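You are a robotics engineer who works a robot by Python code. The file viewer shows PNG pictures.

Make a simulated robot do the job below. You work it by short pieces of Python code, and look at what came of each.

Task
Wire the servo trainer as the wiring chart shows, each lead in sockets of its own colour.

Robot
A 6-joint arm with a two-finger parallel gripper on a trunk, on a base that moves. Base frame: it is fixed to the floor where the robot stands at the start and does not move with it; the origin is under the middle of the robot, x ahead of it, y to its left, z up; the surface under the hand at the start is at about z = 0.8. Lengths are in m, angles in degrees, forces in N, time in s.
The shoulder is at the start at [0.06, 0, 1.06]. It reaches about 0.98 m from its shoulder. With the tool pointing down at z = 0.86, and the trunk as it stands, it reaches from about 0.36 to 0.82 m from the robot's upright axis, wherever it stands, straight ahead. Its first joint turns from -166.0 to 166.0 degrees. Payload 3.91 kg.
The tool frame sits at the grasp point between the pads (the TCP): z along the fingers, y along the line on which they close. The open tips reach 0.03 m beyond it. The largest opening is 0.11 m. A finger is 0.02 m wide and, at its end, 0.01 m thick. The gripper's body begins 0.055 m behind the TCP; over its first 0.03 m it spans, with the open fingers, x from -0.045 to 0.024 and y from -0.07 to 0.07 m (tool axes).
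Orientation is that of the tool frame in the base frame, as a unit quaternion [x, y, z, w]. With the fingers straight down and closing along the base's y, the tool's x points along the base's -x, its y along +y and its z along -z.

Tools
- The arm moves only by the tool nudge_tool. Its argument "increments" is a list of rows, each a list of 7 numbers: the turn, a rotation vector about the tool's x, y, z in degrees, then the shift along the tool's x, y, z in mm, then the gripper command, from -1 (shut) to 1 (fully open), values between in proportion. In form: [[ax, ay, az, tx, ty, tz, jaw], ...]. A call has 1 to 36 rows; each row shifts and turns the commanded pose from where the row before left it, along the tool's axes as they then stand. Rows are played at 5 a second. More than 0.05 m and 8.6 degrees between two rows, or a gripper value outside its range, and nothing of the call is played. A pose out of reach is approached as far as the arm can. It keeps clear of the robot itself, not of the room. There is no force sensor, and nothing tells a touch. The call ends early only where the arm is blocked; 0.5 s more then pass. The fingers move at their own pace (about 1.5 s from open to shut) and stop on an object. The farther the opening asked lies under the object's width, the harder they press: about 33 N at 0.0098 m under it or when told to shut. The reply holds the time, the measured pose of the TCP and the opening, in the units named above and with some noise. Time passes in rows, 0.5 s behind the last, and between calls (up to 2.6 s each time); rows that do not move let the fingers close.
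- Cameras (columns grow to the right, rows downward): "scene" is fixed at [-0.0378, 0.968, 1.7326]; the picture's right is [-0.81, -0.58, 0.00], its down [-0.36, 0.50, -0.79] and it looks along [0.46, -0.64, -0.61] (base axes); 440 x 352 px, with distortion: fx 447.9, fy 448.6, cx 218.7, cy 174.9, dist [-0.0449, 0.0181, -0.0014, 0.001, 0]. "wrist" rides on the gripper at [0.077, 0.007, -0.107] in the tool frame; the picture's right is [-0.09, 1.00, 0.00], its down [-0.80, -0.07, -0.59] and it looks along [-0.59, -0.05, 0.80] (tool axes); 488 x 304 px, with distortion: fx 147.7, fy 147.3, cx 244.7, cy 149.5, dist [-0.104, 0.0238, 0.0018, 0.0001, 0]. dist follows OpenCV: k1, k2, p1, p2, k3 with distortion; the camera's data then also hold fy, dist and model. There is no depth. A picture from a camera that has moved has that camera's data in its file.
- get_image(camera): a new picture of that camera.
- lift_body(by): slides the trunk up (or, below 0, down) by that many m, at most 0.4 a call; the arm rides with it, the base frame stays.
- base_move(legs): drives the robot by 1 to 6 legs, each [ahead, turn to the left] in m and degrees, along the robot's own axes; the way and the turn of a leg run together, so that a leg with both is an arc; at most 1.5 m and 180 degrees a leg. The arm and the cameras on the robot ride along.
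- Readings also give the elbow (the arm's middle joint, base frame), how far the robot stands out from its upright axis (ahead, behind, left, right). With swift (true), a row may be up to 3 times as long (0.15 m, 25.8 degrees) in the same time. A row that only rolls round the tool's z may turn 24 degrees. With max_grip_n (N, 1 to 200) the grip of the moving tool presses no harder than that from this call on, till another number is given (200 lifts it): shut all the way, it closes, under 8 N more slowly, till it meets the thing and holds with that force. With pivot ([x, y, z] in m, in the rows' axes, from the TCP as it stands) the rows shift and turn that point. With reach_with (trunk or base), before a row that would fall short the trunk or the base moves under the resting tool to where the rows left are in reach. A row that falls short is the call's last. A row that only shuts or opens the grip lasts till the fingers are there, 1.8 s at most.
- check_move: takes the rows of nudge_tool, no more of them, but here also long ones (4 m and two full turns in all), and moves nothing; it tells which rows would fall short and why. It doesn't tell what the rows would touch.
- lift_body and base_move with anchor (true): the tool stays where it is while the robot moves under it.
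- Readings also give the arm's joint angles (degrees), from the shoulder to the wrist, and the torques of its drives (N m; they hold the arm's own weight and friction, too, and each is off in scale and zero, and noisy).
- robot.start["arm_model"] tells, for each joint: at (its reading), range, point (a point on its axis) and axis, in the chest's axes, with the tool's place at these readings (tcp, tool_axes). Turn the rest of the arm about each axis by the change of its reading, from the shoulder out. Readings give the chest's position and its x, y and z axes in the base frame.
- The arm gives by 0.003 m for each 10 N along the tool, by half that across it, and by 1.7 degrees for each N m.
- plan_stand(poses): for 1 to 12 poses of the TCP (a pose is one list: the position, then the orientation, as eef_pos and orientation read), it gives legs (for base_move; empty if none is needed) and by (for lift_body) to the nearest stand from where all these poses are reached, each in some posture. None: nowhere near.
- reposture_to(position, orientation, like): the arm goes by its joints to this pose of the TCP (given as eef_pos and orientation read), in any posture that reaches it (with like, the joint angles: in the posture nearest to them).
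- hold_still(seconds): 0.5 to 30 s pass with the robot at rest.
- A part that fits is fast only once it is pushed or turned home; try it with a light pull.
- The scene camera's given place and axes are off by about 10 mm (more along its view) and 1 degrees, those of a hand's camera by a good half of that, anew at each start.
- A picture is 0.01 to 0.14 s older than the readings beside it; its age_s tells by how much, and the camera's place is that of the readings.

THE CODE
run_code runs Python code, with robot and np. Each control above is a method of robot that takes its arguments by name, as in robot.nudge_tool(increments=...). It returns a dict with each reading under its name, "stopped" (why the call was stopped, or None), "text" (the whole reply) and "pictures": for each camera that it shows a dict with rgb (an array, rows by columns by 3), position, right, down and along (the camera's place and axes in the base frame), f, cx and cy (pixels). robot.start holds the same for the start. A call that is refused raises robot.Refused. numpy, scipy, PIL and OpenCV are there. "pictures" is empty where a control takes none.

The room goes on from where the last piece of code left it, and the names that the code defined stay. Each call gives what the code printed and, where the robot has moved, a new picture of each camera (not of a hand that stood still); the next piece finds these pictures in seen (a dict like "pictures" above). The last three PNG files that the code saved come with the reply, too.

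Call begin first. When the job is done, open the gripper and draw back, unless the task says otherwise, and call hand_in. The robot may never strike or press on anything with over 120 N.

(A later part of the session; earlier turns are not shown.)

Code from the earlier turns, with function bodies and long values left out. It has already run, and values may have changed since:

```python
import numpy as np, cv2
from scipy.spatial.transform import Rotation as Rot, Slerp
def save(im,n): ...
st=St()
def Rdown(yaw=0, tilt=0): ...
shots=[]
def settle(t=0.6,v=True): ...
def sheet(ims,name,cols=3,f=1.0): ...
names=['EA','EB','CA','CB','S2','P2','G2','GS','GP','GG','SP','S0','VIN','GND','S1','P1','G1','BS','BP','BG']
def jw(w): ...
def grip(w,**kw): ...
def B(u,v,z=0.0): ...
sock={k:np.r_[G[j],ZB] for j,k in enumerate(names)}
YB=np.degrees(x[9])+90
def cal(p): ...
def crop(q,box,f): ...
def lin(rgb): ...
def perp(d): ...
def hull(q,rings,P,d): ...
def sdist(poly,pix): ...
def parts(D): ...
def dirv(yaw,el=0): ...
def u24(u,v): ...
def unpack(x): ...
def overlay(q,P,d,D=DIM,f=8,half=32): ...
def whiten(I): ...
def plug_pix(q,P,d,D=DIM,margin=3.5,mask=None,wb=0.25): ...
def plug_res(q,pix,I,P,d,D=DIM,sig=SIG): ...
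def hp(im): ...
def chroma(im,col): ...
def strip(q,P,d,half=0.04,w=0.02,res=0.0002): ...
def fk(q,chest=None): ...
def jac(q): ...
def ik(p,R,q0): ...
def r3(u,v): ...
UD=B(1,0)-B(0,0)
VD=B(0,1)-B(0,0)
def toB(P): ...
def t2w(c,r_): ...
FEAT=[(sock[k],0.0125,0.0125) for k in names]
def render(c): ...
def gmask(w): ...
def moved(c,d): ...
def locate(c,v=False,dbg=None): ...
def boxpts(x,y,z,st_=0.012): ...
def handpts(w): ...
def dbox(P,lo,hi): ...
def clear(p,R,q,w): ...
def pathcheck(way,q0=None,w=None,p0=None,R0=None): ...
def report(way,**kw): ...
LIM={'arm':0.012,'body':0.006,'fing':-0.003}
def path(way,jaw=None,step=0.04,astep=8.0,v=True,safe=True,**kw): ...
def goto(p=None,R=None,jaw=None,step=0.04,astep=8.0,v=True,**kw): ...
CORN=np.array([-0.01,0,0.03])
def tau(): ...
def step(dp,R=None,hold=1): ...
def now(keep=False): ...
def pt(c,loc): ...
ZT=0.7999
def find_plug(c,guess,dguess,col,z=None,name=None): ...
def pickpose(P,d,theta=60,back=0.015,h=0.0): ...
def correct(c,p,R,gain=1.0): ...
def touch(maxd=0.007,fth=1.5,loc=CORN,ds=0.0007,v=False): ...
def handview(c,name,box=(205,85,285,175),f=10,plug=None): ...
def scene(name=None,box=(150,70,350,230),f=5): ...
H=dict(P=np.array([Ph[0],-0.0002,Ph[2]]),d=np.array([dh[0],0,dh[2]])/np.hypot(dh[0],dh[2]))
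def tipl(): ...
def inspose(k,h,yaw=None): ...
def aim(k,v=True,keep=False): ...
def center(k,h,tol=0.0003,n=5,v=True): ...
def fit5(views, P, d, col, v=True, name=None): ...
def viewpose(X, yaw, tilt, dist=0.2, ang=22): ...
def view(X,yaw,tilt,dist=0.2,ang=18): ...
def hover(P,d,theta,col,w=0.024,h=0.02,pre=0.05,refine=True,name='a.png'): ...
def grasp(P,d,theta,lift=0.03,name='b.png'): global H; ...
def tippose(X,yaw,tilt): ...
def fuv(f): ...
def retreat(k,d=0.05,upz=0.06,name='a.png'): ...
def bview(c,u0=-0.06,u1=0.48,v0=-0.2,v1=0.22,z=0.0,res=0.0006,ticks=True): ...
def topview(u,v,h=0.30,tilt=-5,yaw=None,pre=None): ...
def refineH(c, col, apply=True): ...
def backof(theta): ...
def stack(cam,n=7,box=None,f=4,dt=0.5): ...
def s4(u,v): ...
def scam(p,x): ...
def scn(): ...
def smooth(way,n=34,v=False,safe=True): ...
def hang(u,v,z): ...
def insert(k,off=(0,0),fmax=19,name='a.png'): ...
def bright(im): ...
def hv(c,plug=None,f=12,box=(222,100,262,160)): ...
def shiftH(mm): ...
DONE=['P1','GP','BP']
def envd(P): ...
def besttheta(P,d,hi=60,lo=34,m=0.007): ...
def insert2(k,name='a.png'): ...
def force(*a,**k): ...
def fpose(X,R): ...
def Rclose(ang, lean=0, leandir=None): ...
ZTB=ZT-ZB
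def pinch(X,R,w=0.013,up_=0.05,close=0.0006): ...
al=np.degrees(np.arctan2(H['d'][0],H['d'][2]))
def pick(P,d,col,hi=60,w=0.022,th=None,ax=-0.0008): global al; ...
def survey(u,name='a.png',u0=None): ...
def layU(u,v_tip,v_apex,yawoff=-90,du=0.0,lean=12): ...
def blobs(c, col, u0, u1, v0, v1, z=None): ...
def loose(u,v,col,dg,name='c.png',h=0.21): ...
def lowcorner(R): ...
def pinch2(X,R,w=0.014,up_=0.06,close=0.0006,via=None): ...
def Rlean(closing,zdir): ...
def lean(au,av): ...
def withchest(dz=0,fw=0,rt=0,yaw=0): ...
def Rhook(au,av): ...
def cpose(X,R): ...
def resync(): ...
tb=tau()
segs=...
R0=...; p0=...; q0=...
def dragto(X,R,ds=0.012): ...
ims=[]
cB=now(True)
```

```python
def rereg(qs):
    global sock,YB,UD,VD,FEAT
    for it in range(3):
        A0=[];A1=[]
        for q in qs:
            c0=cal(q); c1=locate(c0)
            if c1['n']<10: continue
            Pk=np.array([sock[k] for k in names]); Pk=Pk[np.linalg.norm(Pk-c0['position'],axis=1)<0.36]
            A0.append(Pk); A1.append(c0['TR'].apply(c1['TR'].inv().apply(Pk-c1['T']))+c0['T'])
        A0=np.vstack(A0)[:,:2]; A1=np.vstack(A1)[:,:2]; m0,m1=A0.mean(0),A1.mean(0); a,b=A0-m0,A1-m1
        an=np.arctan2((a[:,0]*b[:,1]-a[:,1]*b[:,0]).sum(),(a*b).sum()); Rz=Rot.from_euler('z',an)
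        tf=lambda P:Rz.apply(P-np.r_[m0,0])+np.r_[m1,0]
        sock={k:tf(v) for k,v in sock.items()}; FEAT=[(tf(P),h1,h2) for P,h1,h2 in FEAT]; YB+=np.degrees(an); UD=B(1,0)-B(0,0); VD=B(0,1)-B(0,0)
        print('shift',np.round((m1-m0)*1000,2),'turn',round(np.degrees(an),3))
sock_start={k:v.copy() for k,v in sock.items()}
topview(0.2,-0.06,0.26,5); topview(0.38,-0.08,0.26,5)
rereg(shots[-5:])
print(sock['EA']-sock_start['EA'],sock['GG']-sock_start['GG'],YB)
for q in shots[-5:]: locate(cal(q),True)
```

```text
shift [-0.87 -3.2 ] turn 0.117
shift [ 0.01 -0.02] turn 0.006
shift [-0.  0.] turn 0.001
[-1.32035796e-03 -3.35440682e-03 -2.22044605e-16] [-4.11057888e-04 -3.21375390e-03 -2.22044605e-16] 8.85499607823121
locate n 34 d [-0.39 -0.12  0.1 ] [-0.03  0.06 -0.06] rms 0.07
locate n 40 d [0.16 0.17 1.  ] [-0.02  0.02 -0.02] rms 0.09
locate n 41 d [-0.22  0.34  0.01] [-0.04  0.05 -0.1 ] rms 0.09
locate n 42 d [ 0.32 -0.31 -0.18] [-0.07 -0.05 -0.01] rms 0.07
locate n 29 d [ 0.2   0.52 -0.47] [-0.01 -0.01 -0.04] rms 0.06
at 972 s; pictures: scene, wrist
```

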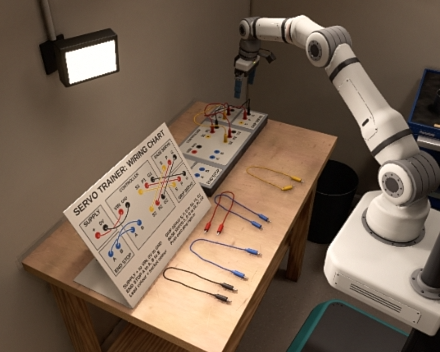

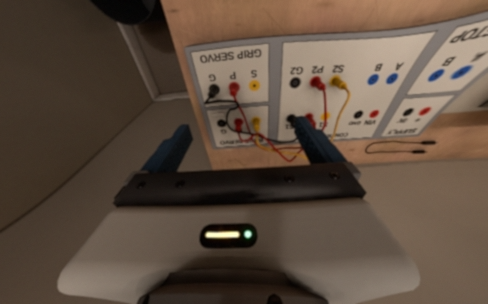

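```python
Xw=sock_start['EA'].copy(); Xw=Xw+0.0435*np.array([np.sin(np.radians(8.732)),-np.cos(np.radians(8.732)),0])+0.200*np.array([np.cos(np.radians(8.732)),np.sin(np.radians(8.732)),0]); Xw[2]=ZT; print(toB(Xw))
Rg=Rdown(YB,17)
path([(B(0.15,-0.02,0.19),Rdown(YB,10)),(B(0.05,0.1,0.13),Rg)],jaw=jw(0.014),v=False)
report([(Xw+[0,0,0.06]-Rg.apply(lowcorner(Rg)),Rg),(Xw-Rg.apply(lowcorner(Rg)),Rg)],w=0.014)
a=pinch2(Xw,Rg)
goto(st.p+[0,0,0.03],step=0.01,v=False); c=now(); print(st.last['opening']); save(np.hstack([a,handview(c,None,box=(205,85,385,175),f=6)]),'a.png')
```

```text
[ 0.04081806  0.20172714 -0.04052162]
{'fing-table': -1, 'body-wall': 39} qmin [-4. 45.  0. 38.  2. 44. -7.] qmax [-3. 74.  0. 75.  2. 55. -5.] min|q6| 44 step 8 ikerr 0.0
touch [-0.33939178  0.11792498  2.15917398] [ 0.04225596  0.19988806 -0.0405552 ]
open 0.0022
0.0022
at 984 s; pictures: scene, wrist, a.png
```

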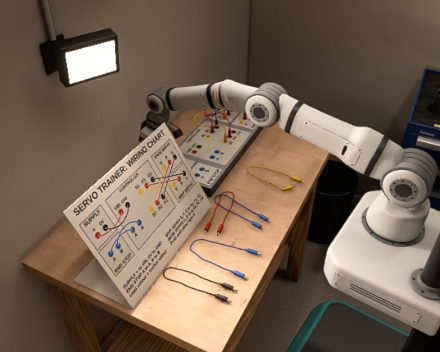

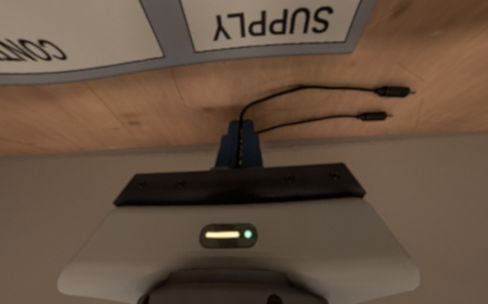

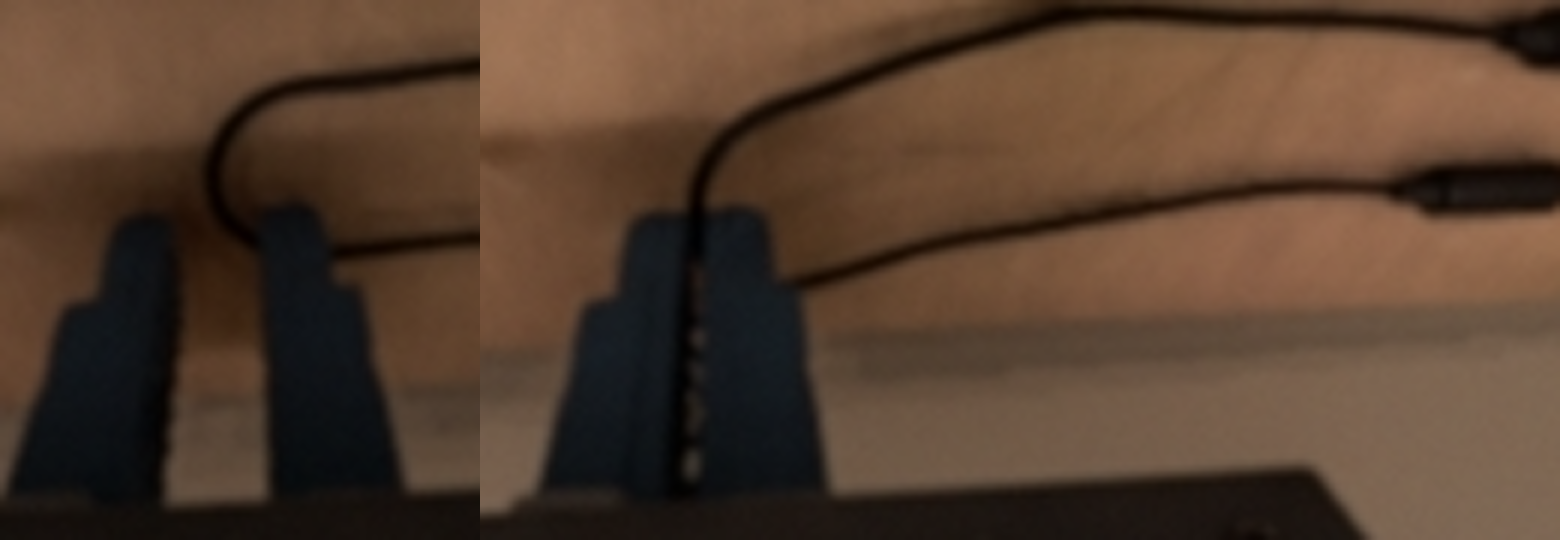

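```python
way=[fpose(B(0.035,0.20,ZTB+0.10),Rdown(YB,19)),fpose(B(0.03,0.20,ZTB+0.175),Rdown(YB,22)),fpose(B(0.075,0.198,ZTB+0.192),Rdown(YB,23)),fpose(B(0.055,0.195,ZTB+0.205),Rdown(YB,25))]
smooth(way,36); settle(1,v=False)
smooth([fpose(B(0.055,0.19,ZTB+0.30),Rdown(YB,28))],16); settle(3,v=False); a=scene(box=(110,30,300,200),f=3.2); print(st.last['opening'])
assert st.last['opening']>0.0014
smooth([fpose(B(0.08,-0.02,ZTB+0.30),Rdown(YB-10,10)),fpose(B(0.12,-0.19,ZTB+0.29),Rdown(YB-50,0))],30)
smooth([fpose(B(0.37,-0.31,ZTB+0.265),Rclose(-90))],24); settle(4,v=False); b_=scene(box=(160,30,350,200),f=3.2)
sheet([a,b_],'a.png',2)
```

```text
0.0022
at 1015 s; pictures: scene, wrist, a.png
```

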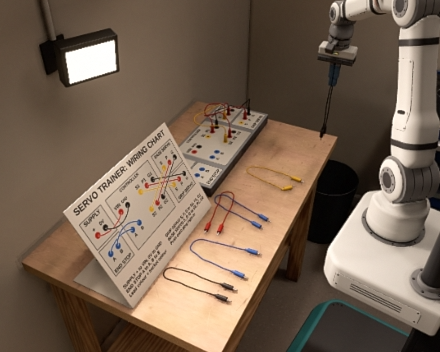

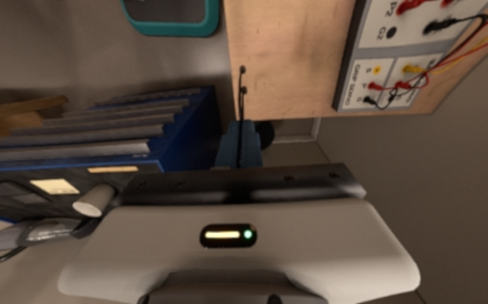

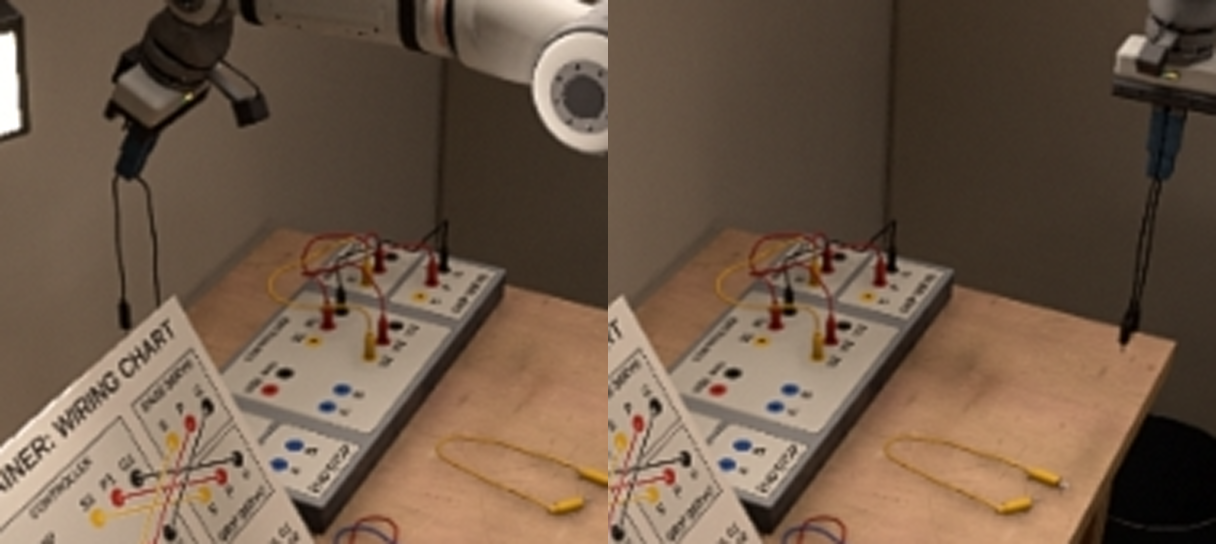

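```python
R=Rclose(-90)
way=[fpose(B(0.37,v_,ZTB+h),R) for v_,h in ((-0.315,0.225),(-0.295,0.205),(-0.265,0.18),(-0.225,0.15),(-0.175,0.105),(-0.135,0.055),(-0.113,0.008))]
report(way); smooth(way,36); settle(0.5,v=False)
grip(0.016); settle(0.5,v=False); goto(st.p+[0,0,0.05],step=0.012,v=False)
path([(B(0.33,-0.22,0.12),Rdown(YB,0))],v=False); grip(0.11)
c=topview(0.28,-0.27,0.25,0); cY=c
save(bview(c,0.05,0.48,-0.35,-0.08,z=ZTB+0.005,res=0.0005),'a.png')
```

```text
{'fing-table': 7, 'fing-board': 27} qmin [29. 15.  0. 82. -0. 45. 37.] qmax [ 44.  52.   0. 106.   0.  63.  52.] min|q6| 45 step 2 ikerr 0.0
locate: few features 2
at 1031 s; pictures: scene, wrist, a.png
```

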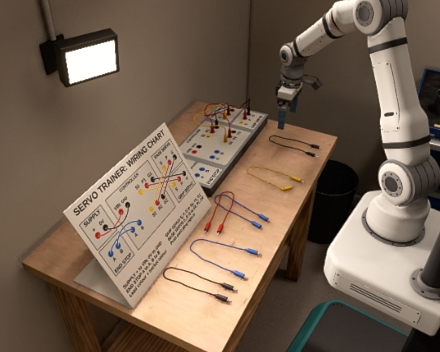

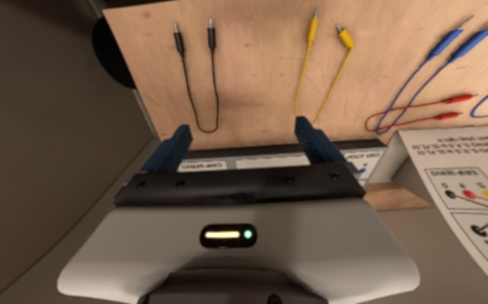

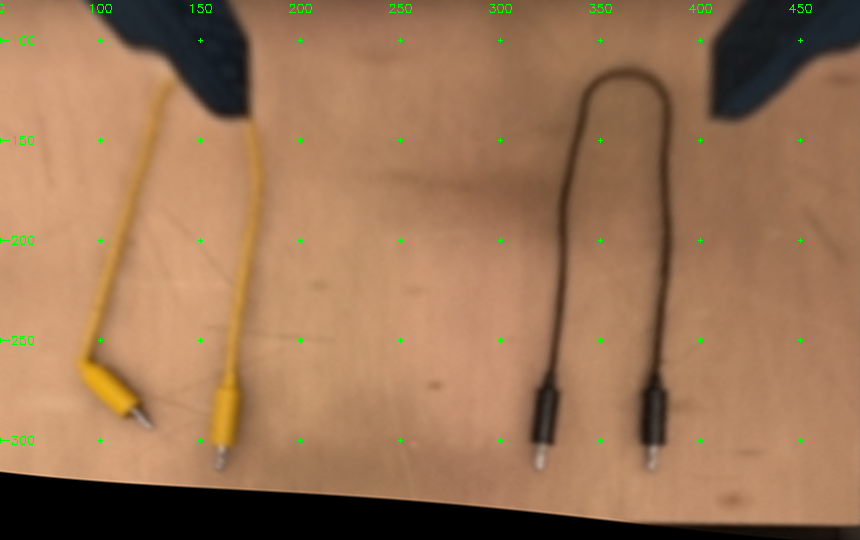

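```python
P,d,c=loose(0.163,-0.287,'yellow',-VD,name='c.png')
pick(P,d,'yellow')
way=[tippose(B(0.17,-0.29,0.08),YB,-35),tippose(B(0.18,-0.2,0.13),YB+15,5),tippose(B(0.18,-0.09,0.075),YB+15,al),tippose(B(0.178,-0.03,0.025),YB+5,al)]
report(way); smooth(way,36); settle(0.5,v=False); scene('c.png',box=(160,80,320,210),f=5)
```

```text
locate: few features 0
plug front [ 0.3902 -0.1318  0.8067] dir -178.4 score 0.86
uv [ 0.162 -0.302 -0.034]
theta 60 {'body-table': 12, 'fing-table': -1} [ 13.  58.   0.  96. -13.  86.  -7.]
plug front [ 0.387  -0.1308  0.8067] dir -177.7 score 0.79
shift mm [-3.2  1.   0. ]
{'body-table': 12, 'fing-table': -1} qmin [ 13.  55.   0.  96. -13.  85.  -7.] qmax [ 13.  58.   0.  97. -13.  87.  -6.] min|q6| 85 step 1 ikerr 0.0001
touch [0.1 0.3 2.4] corner [ 0.4046 -0.1318  0.7995]
open 0.0109
{'P': array([ 0.00405493, -0.0002    ,  0.04063879]), 'd': array([0.50278566, 0.        , 0.86441112])}
open 0.0109
front edge shift mm -1.0
{'fing-plugs': 33} qmin [ 13.  15.   0.  98. -13.  17. -91.] qmax [ 21.  54.   0. 117.  58.  87.  -7.] min|q6| 17 step 12 ikerr 0.0
at 1053 s; pictures: scene, wrist, a.png, b.png, c.png
```

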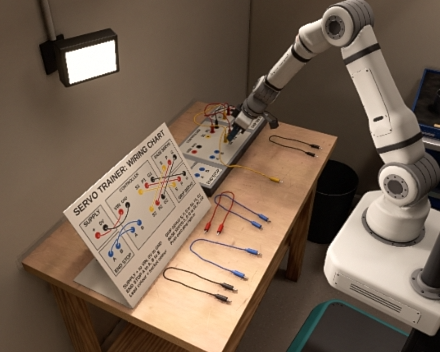

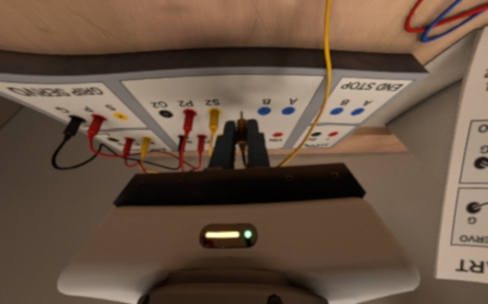

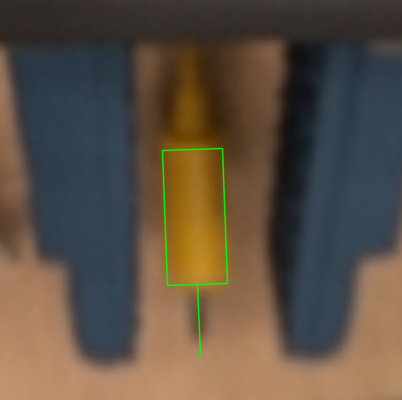

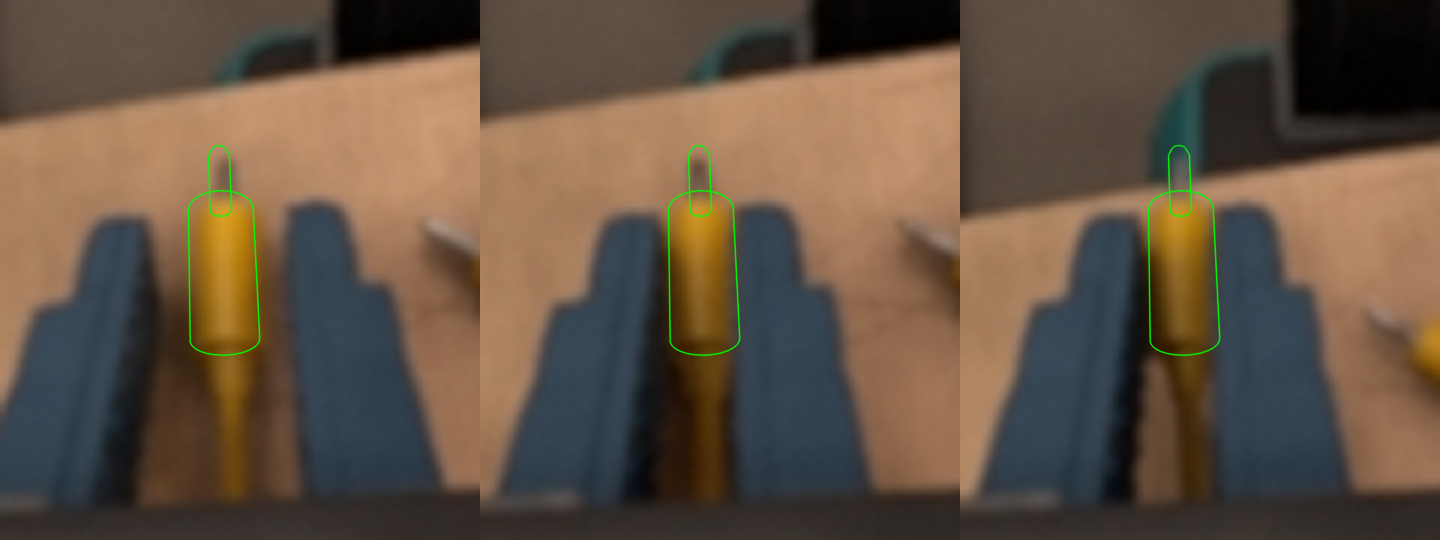

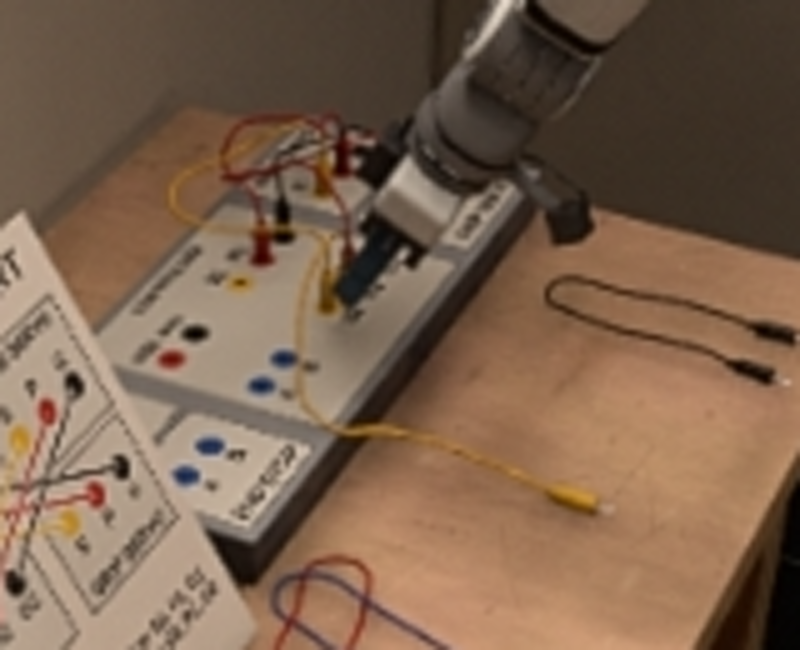

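```python
way=[tippose(B(0.175,0.0,0.016),YB,al),tippose(B(0.178,0.068,0.014),YB-10,al),inspose('S1',0.014,YB-10)]
report(way); smooth(way,32); settle(0.5,v=False)
scene('b.png',box=(160,80,320,210),f=5); c,e=aim('S1'); handview(c,'a.png',box=(110,10,380,175),f=4,plug=(H['P'],H['d']))
```

```text
{'fing-board': 34, 'fing-plugs': 17} qmin [  9.  34.   0.  90.  16.  13. -83.] qmax [ 16.  45.   0. 110.  58.  17. -22.] min|q6| 13 step 12 ikerr 0.0
tip-sock u,v,z mm [ 1.1  -2.25 12.3 ] n 24 rms 0.12 axis [ 0.2 -0.1]
at 1063 s; pictures: scene, wrist, b.png, a.png
```

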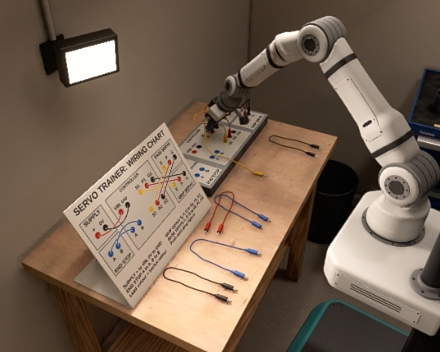

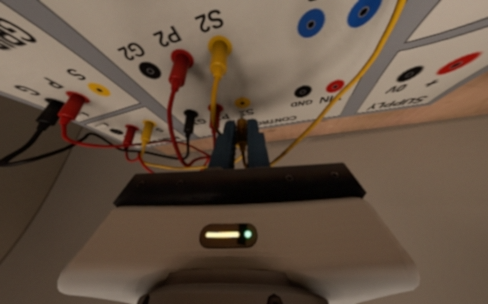

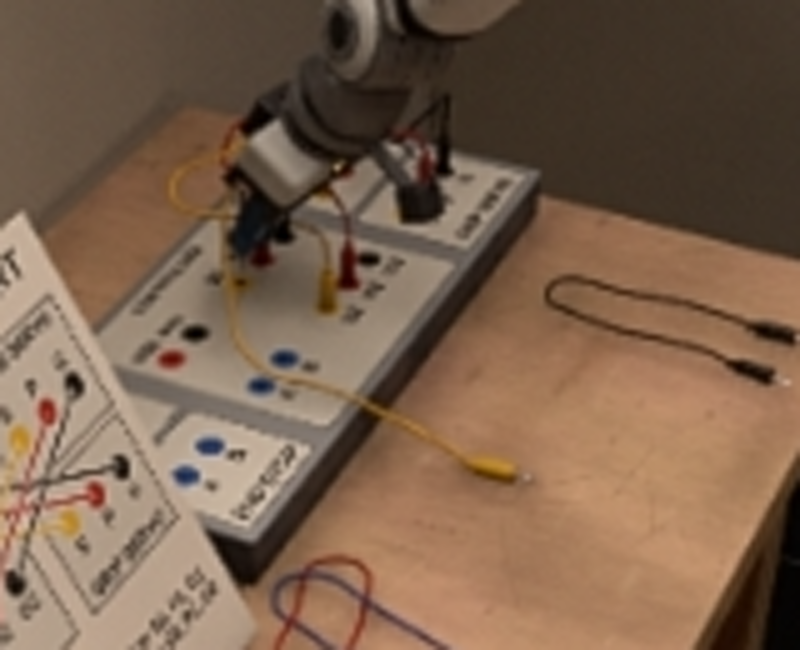

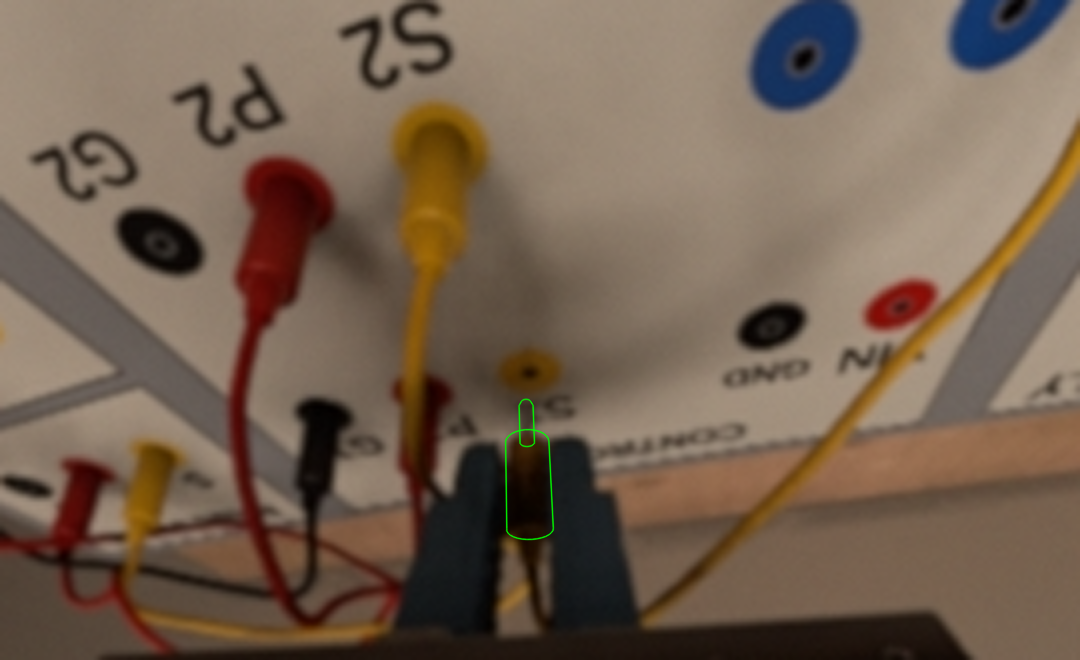

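```python
r=insert2('S1')
if r=='home':
    retreat('S1',d=0.05,upz=0,name=None)
    path([(st.p-VD*0.03-UD*0.02+[0,0,0.03],st.R),(st.p-VD*0.12-UD*0.04+[0,0,0.06],Rdown(YB,20))],step=0.012,v=False); scene('b.png',box=(160,80,320,210),f=5)
    P,d,c=loose(0.11,-0.165,'yellow',-VD)
```

```text
-0.0,0.5,1.6:0 -1.0,0.3,0.3:0 0.4,-0.2,0.1:0 0.4,0.1,-1.5:-0 -0.5,-0.2,-2.7:0 0.0,0.3,-3.6:0 -0.0,0.3,-3.6:-0 0.1,-0.0,-4.5:1 0.1,0.0,-5.6:3 0.1,0.0,-5.7:2 0.2,0.0,-6.2:5 0.2,-0.0,-8.8:3 0.2,-0.0,-9.6:3 0.2,0.0,-10.2:6 0.2,0.0,-10.9:7 0.2,0.1,-11.5:8 0.2,0.1,-11.7:9 0.2,0.0,-15.0:7 0.2,0.0,-15.7:9 0.2,0.1,-15.7:11 0.2,0.1,-15.8:12 0.2,0.1,-15.8:15 0.2,0.2,-15.7:19
S1 home F [-1.4 -2.5 19.2] n 18 axis [ 1.1 -0.2] open 0.0109
eased [0.9 1.4 0. ] -15.75
tip-sock u,v,z mm [ 1.000e-02  1.800e-01 -1.726e+01] n 18 rms 0.09 axis [ 0.3 -0.2]
F [-0.7 -0.9  1.8]
plug front [ 0.5103 -0.0898  0.8067] dir -166.9 score 0.84
uv [ 0.139 -0.176 -0.034]
at 1091 s; pictures: scene, wrist, a.png, b.png, c.png
```

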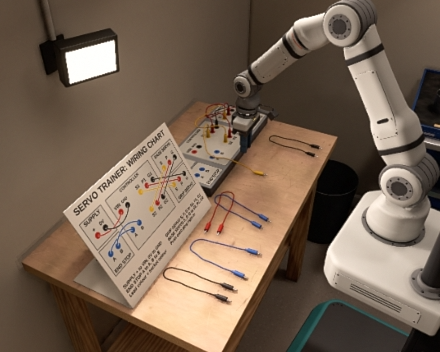

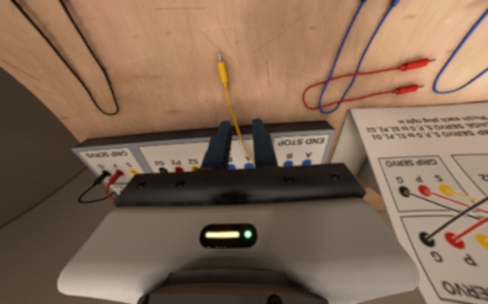

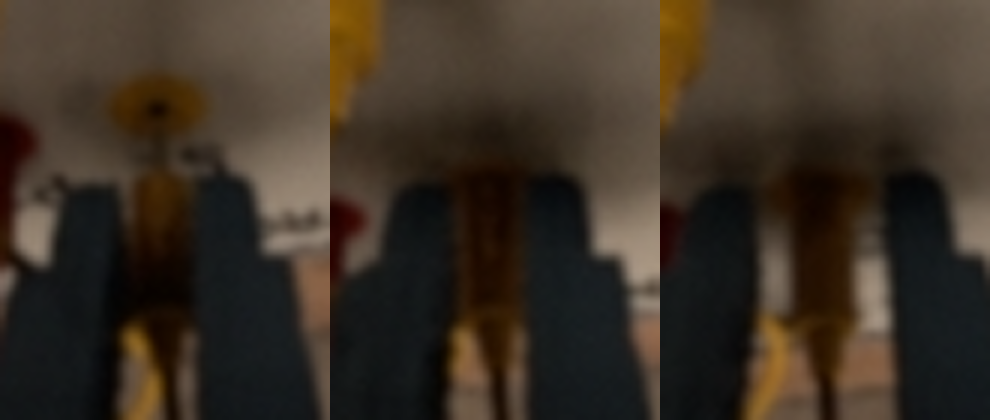

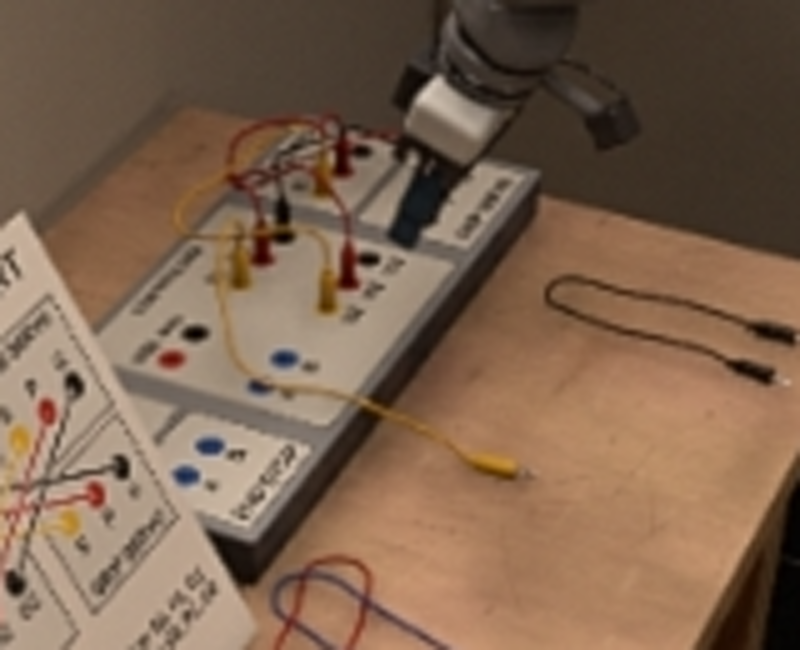

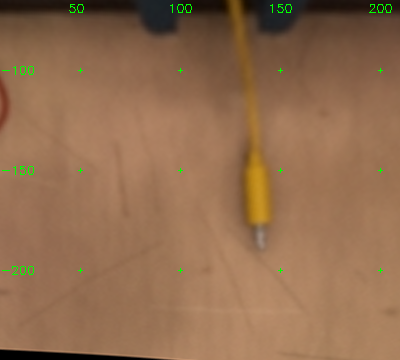

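```python
pick(P,d,'yellow',hi=50)
way=[tippose(B(0.14,-0.14,0.10),YB,-20),tippose(B(0.17,-0.04,0.22),YB,15),tippose(B(0.26,0.05,0.255),YB+5,35),tippose(B(0.36,0.085,0.20),YB+3,al)]
report(way); smooth(way,36); settle(0.5,v=False); a=scene(box=(170,40,300,170),f=5)
way=[tippose(B(0.345,0.05,0.105),YB,al),tippose(B(0.342,0.01,0.04),YB,al),inspose('GS',0.02,YB)]
report(way); smooth(way,30); settle(0.5,v=False); b_=scene(box=(170,40,300,170),f=5); sheet([a,b_],'c.png',2)
c,e=aim('GS'); handview(c,'a.png',box=(140,50,370,175),f=5,plug=(H['P'],H['d']))
```

```text
theta 36 {'fing-table': -1, 'body-board': 9} [  5.  54.   0.  89. -11.  72. -12.]
plug front [ 0.509  -0.0906  0.8067] dir -167.1 score 0.8
shift mm [-1.3 -0.8  0. ]
{'fing-table': -1, 'body-board': 10} qmin [  5.  52.   0.  89. -11.  72. -12.] qmax [  6.  54.   0.  89. -11.  74. -12.] min|q6| 72 step 1 ikerr 0.0001
touch [-0.8 -0.1  3.1] corner [ 0.529  -0.0859  0.7992]
open 0.0108
{'P': array([ 0.01085225, -0.0002    ,  0.03659777]), 'd': array([0.81235895, 0.        , 0.58315772])}
open 0.0109
front edge shift mm -0.2
{} qmin [  5.  24.   0.  75. -11.  35. -88.] qmax [ 29.  50.   0.  90.  66.  75. -12.] min|q6| 35 step 8 ikerr 0.0
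{'fing-board': 38, 'fing-plugs': 17} qmin [  29.   40.    0.   77.   66.   30. -138.] qmax [ 33.  47.   0.  99. 107.  35. -88.] min|q6| 30 step 5 ikerr 0.0
tip-sock u,v,z mm [-0.66 -2.01 16.92] n 13 rms 0.09 axis [-0.1 -0. ]
at 1116 s; pictures: scene, wrist, b.png, c.png, a.png
```

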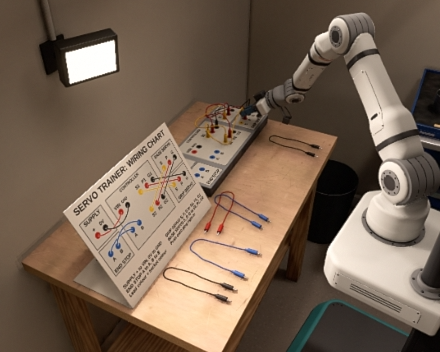

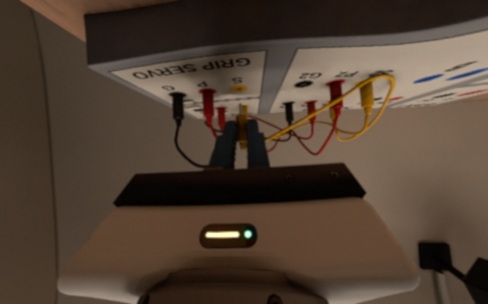

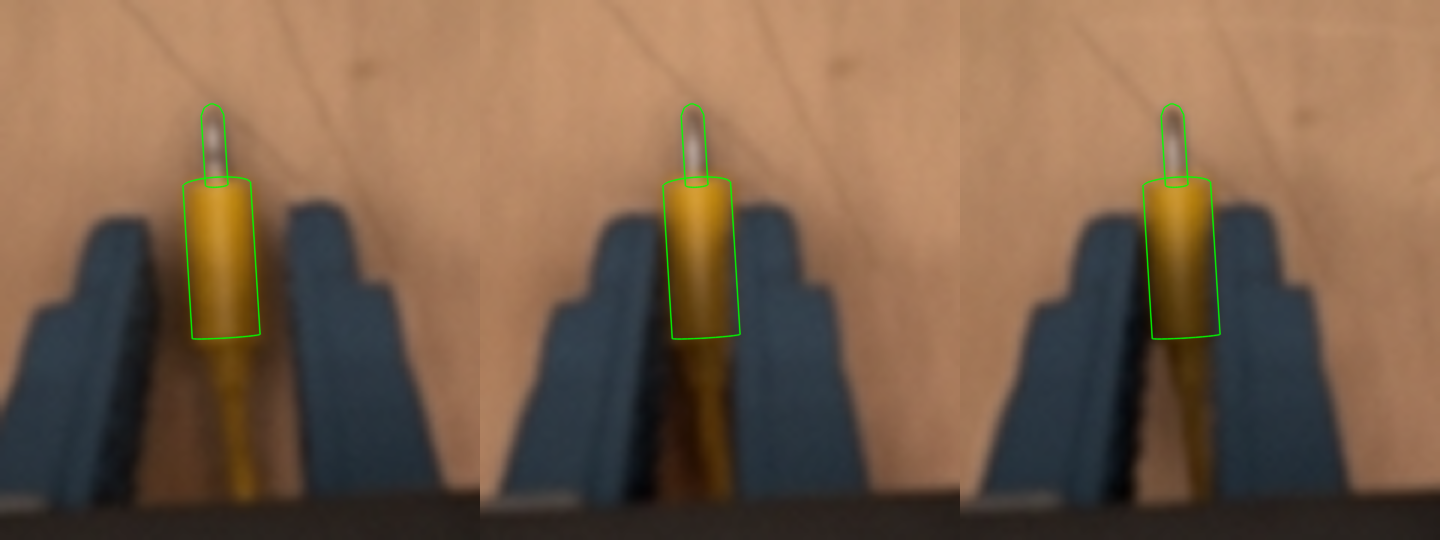

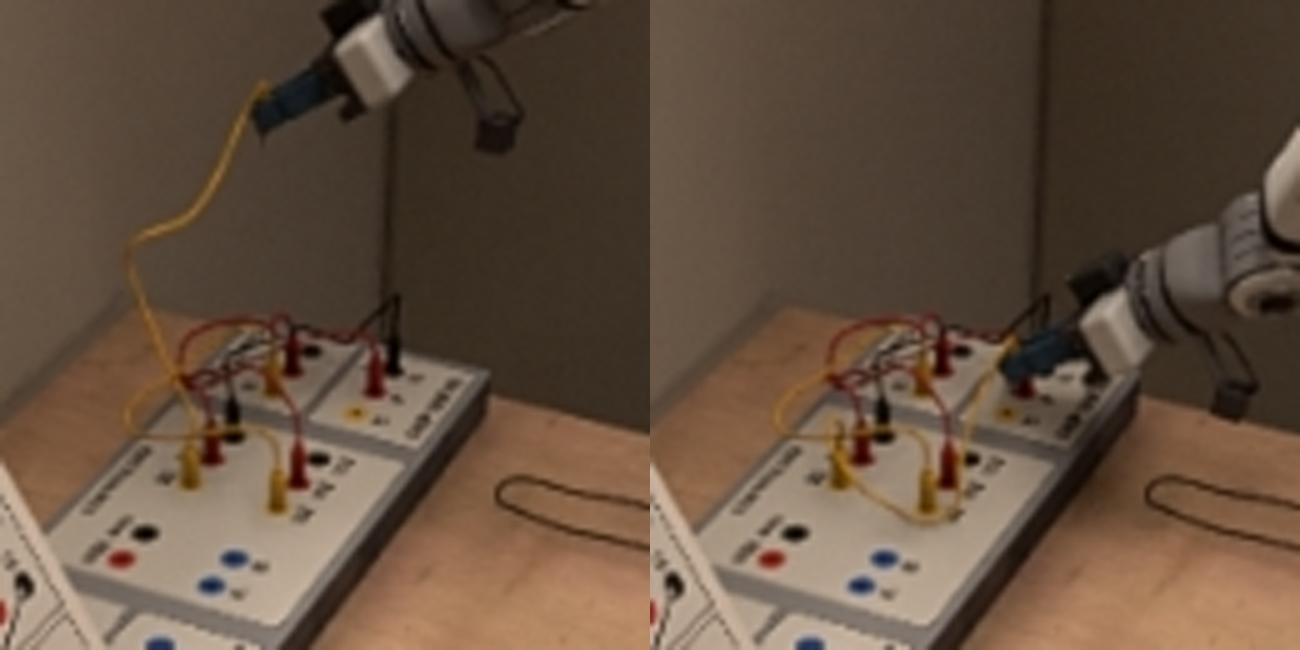

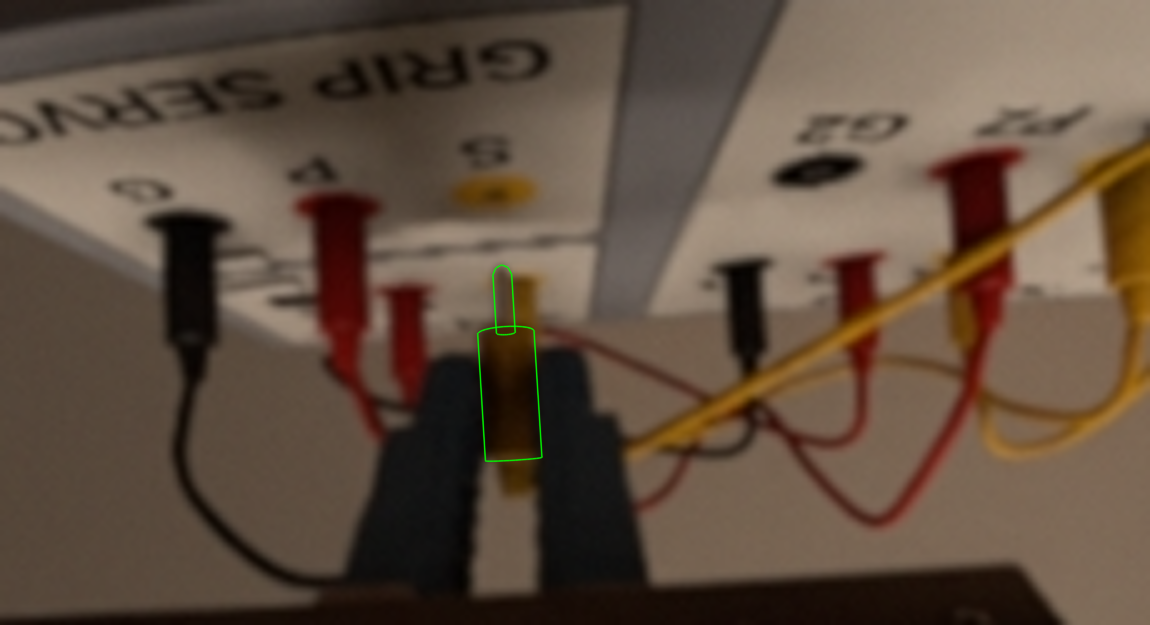

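```python
way=[tippose(B(0.33,0.0,0.07),YB,al),tippose(B(0.24,-0.01,0.20),YB,45),tippose(B(0.22,0.06,0.275),YB,45),tippose(B(0.33,0.16,0.235),YB,al)]
report(way); smooth(way,36); settle(0.5,v=False); a=scene(box=(160,30,290,170),f=3.7)
way=[tippose(B(0.42,0.17,0.145),YB,al),tippose(B(0.435,0.16,0.105),YB,al)]
report(way); smooth(way,20); settle(0.5,v=False); b_=scene(box=(160,30,290,170),f=3.7)
way=[tippose(B(0.37,0.09,0.10),YB,al),tippose(B(0.345,0.03,0.075),YB,al),tippose(B(0.342,0.005,0.04),YB,al),inspose('GS',0.02,YB)]
report(way); smooth(way,30); settle(0.5,v=False); c_=scene(box=(160,30,290,170),f=3.7); sheet([a,b_,c_],'c.png',3)
c,e=aim('GS'); handview(c,'a.png',box=(170,50,400,175),f=5,plug=(H['P'],H['d']))
```

```text
{'fing-plugs': 31} qmin [  16.   22.    0.   62.   35.   25. -139.] qmax [ 33.  47.   0. 105. 108.  34. -50.] min|q6| 25 step 8 ikerr 0.0
{} qmin [ 22.  45.   0.  46.  51.  32. -76.] qmax [ 29.  63.   0.  64.  58.  37. -66.] min|q6| 32 step 3 ikerr 0.0
{'fing-board': 38, 'fing-plugs': 17} qmin [  29.   43.    0.   48.   58.   30. -138.] qmax [ 33.  63.   0. 100. 107.  36. -77.] min|q6| 30 step 7 ikerr 0.0
tip-sock u,v,z mm [-0.57 -1.49 18.32] n 15 rms 0.06 axis [ 0.1 -0.3]
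at 1135 s; pictures: scene, wrist, c.png, a.png
```

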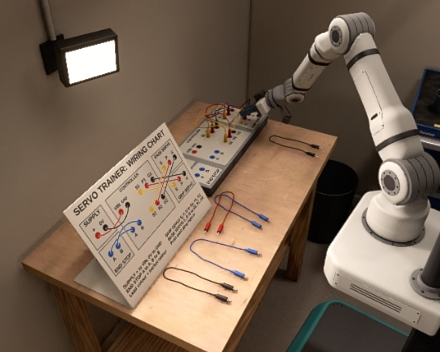

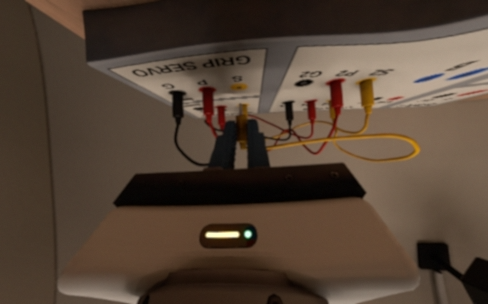

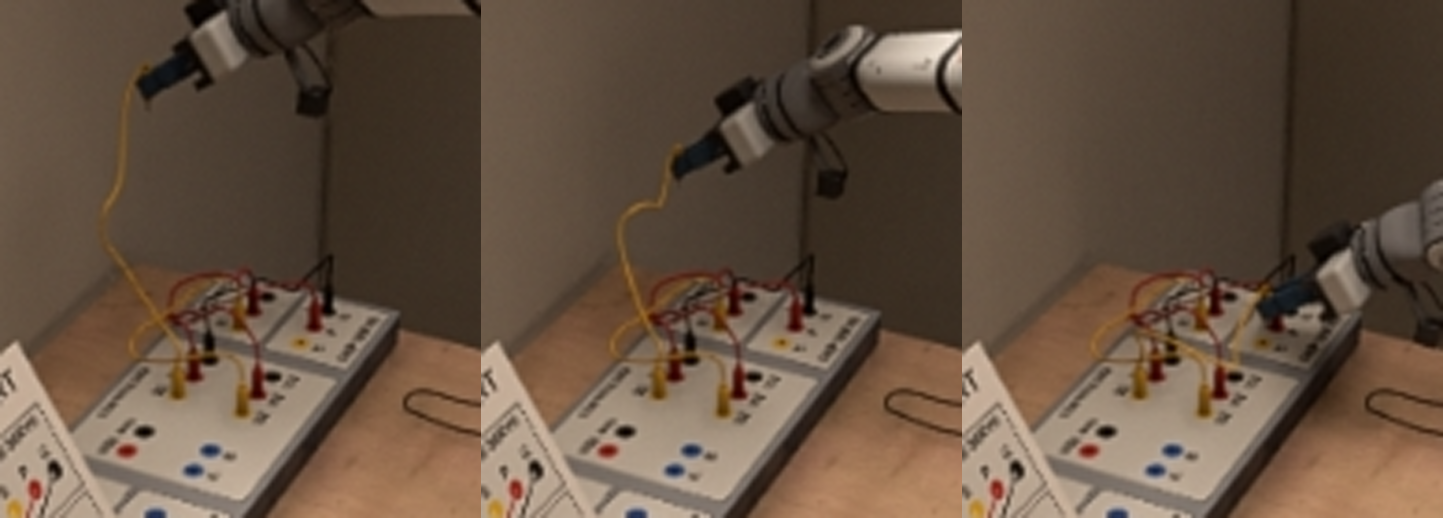

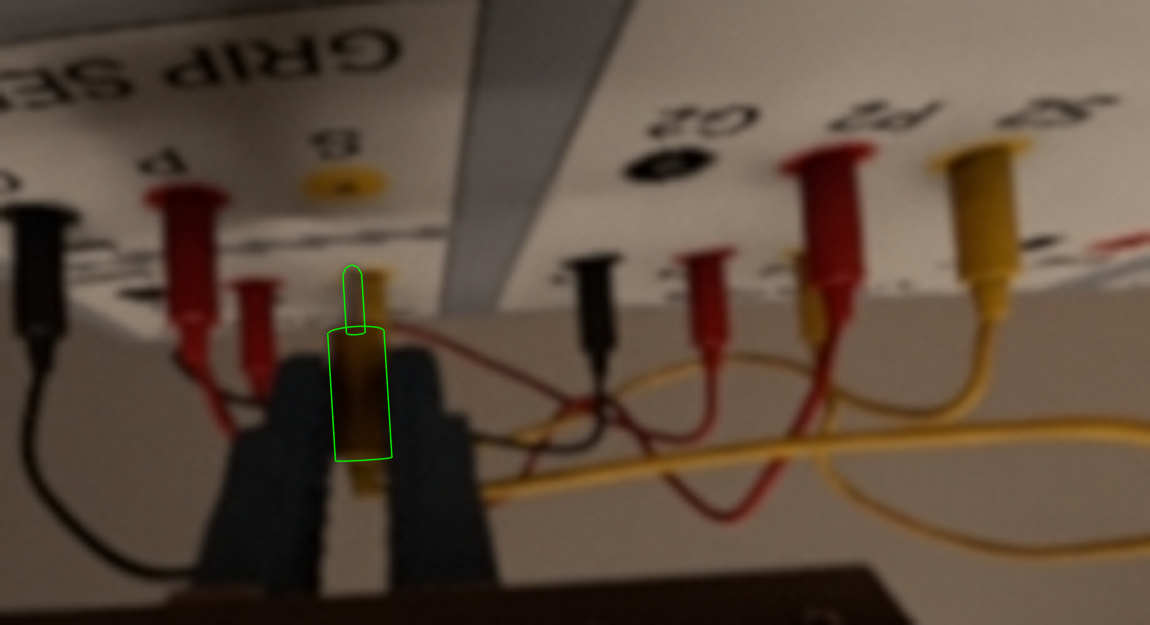

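```python
r=insert2('GS')
if r=='home':
    retreat('GS',d=0.09,upz=0.04,name=None)
    path([(B(0.32,-0.15,0.20),Rdown(YB,20))],v=False)
    c1,c2=survey(0.30,'b.png',u0=0.14); scene('c.png',box=(180,85,290,165),f=8)
```

```text
locate: few features 2
locate: few features 2
locate: few features 2
locate: few features 2
0.2,-0.0,2.7:-0 0.2,0.4,1.3:-0 -0.2,-1.0,0.1:-1 0.2,-0.3,-0.5:-1 -0.4,-0.3,-1.2:0 -0.0,0.3,-2.3:0 -0.0,0.2,-3.0:0 -0.0,0.3,-3.5:1 -0.0,0.2,-3.8:2 -0.1,0.2,-3.8:2 -0.0,0.4,-4.7:3 0.0,0.4,-7.2:2 -0.0,0.4,-7.7:3 -0.0,0.4,-8.4:6 0.1,0.1,-9.0:6 -0.0,0.3,-9.7:9 0.0,0.5,-12.6:6 0.2,0.1,-13.7:7 0.2,0.1,-13.7:8 0.5,-1.3,-14.1:12 0.6,0.2,-13.7:15 0.4,-0.1,-14.2:16 0.5,-0.3,-13.9:19
GS stuck F [-1.3  4.4 19.5] n 2 axis [ 1.4 -0. ] open 0.011
locate: few features 1
locate: few features 2
eased [-0.1  4.6 -1. ] -13.85
at 1154 s; pictures: scene, wrist, a.png
```

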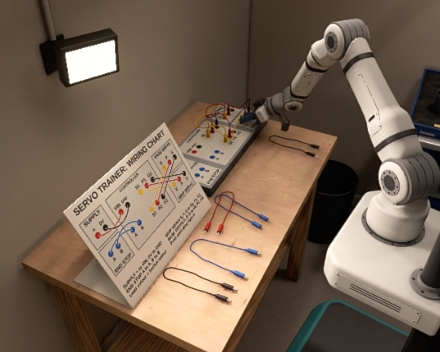

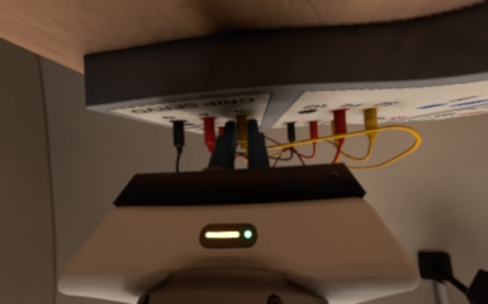

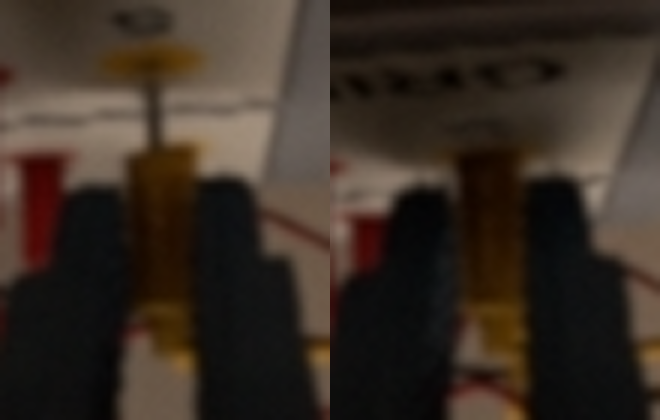

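```python
grip(0.021); settle(0.5,v=False); DONE.append('GS')
retreat('GS',d=0.09,upz=0.04,name='a.png')
path([(B(0.32,-0.15,0.20),Rdown(YB,20))],v=False)
c1,c2=survey(0.30,'b.png',u0=0.14); scene('c.png',box=(180,85,290,165),f=8); print(c1['d'][:3]*1000,c2['d'][:3]*1000)
```

```text
F [ 0.  -1.2  1.3]
[-0.27871504  0.64547695  0.06033099] [ 0.27271118 -0.43602979 -0.65339585]
at 1167 s; pictures: scene, wrist, a.png, b.png, c.png
```

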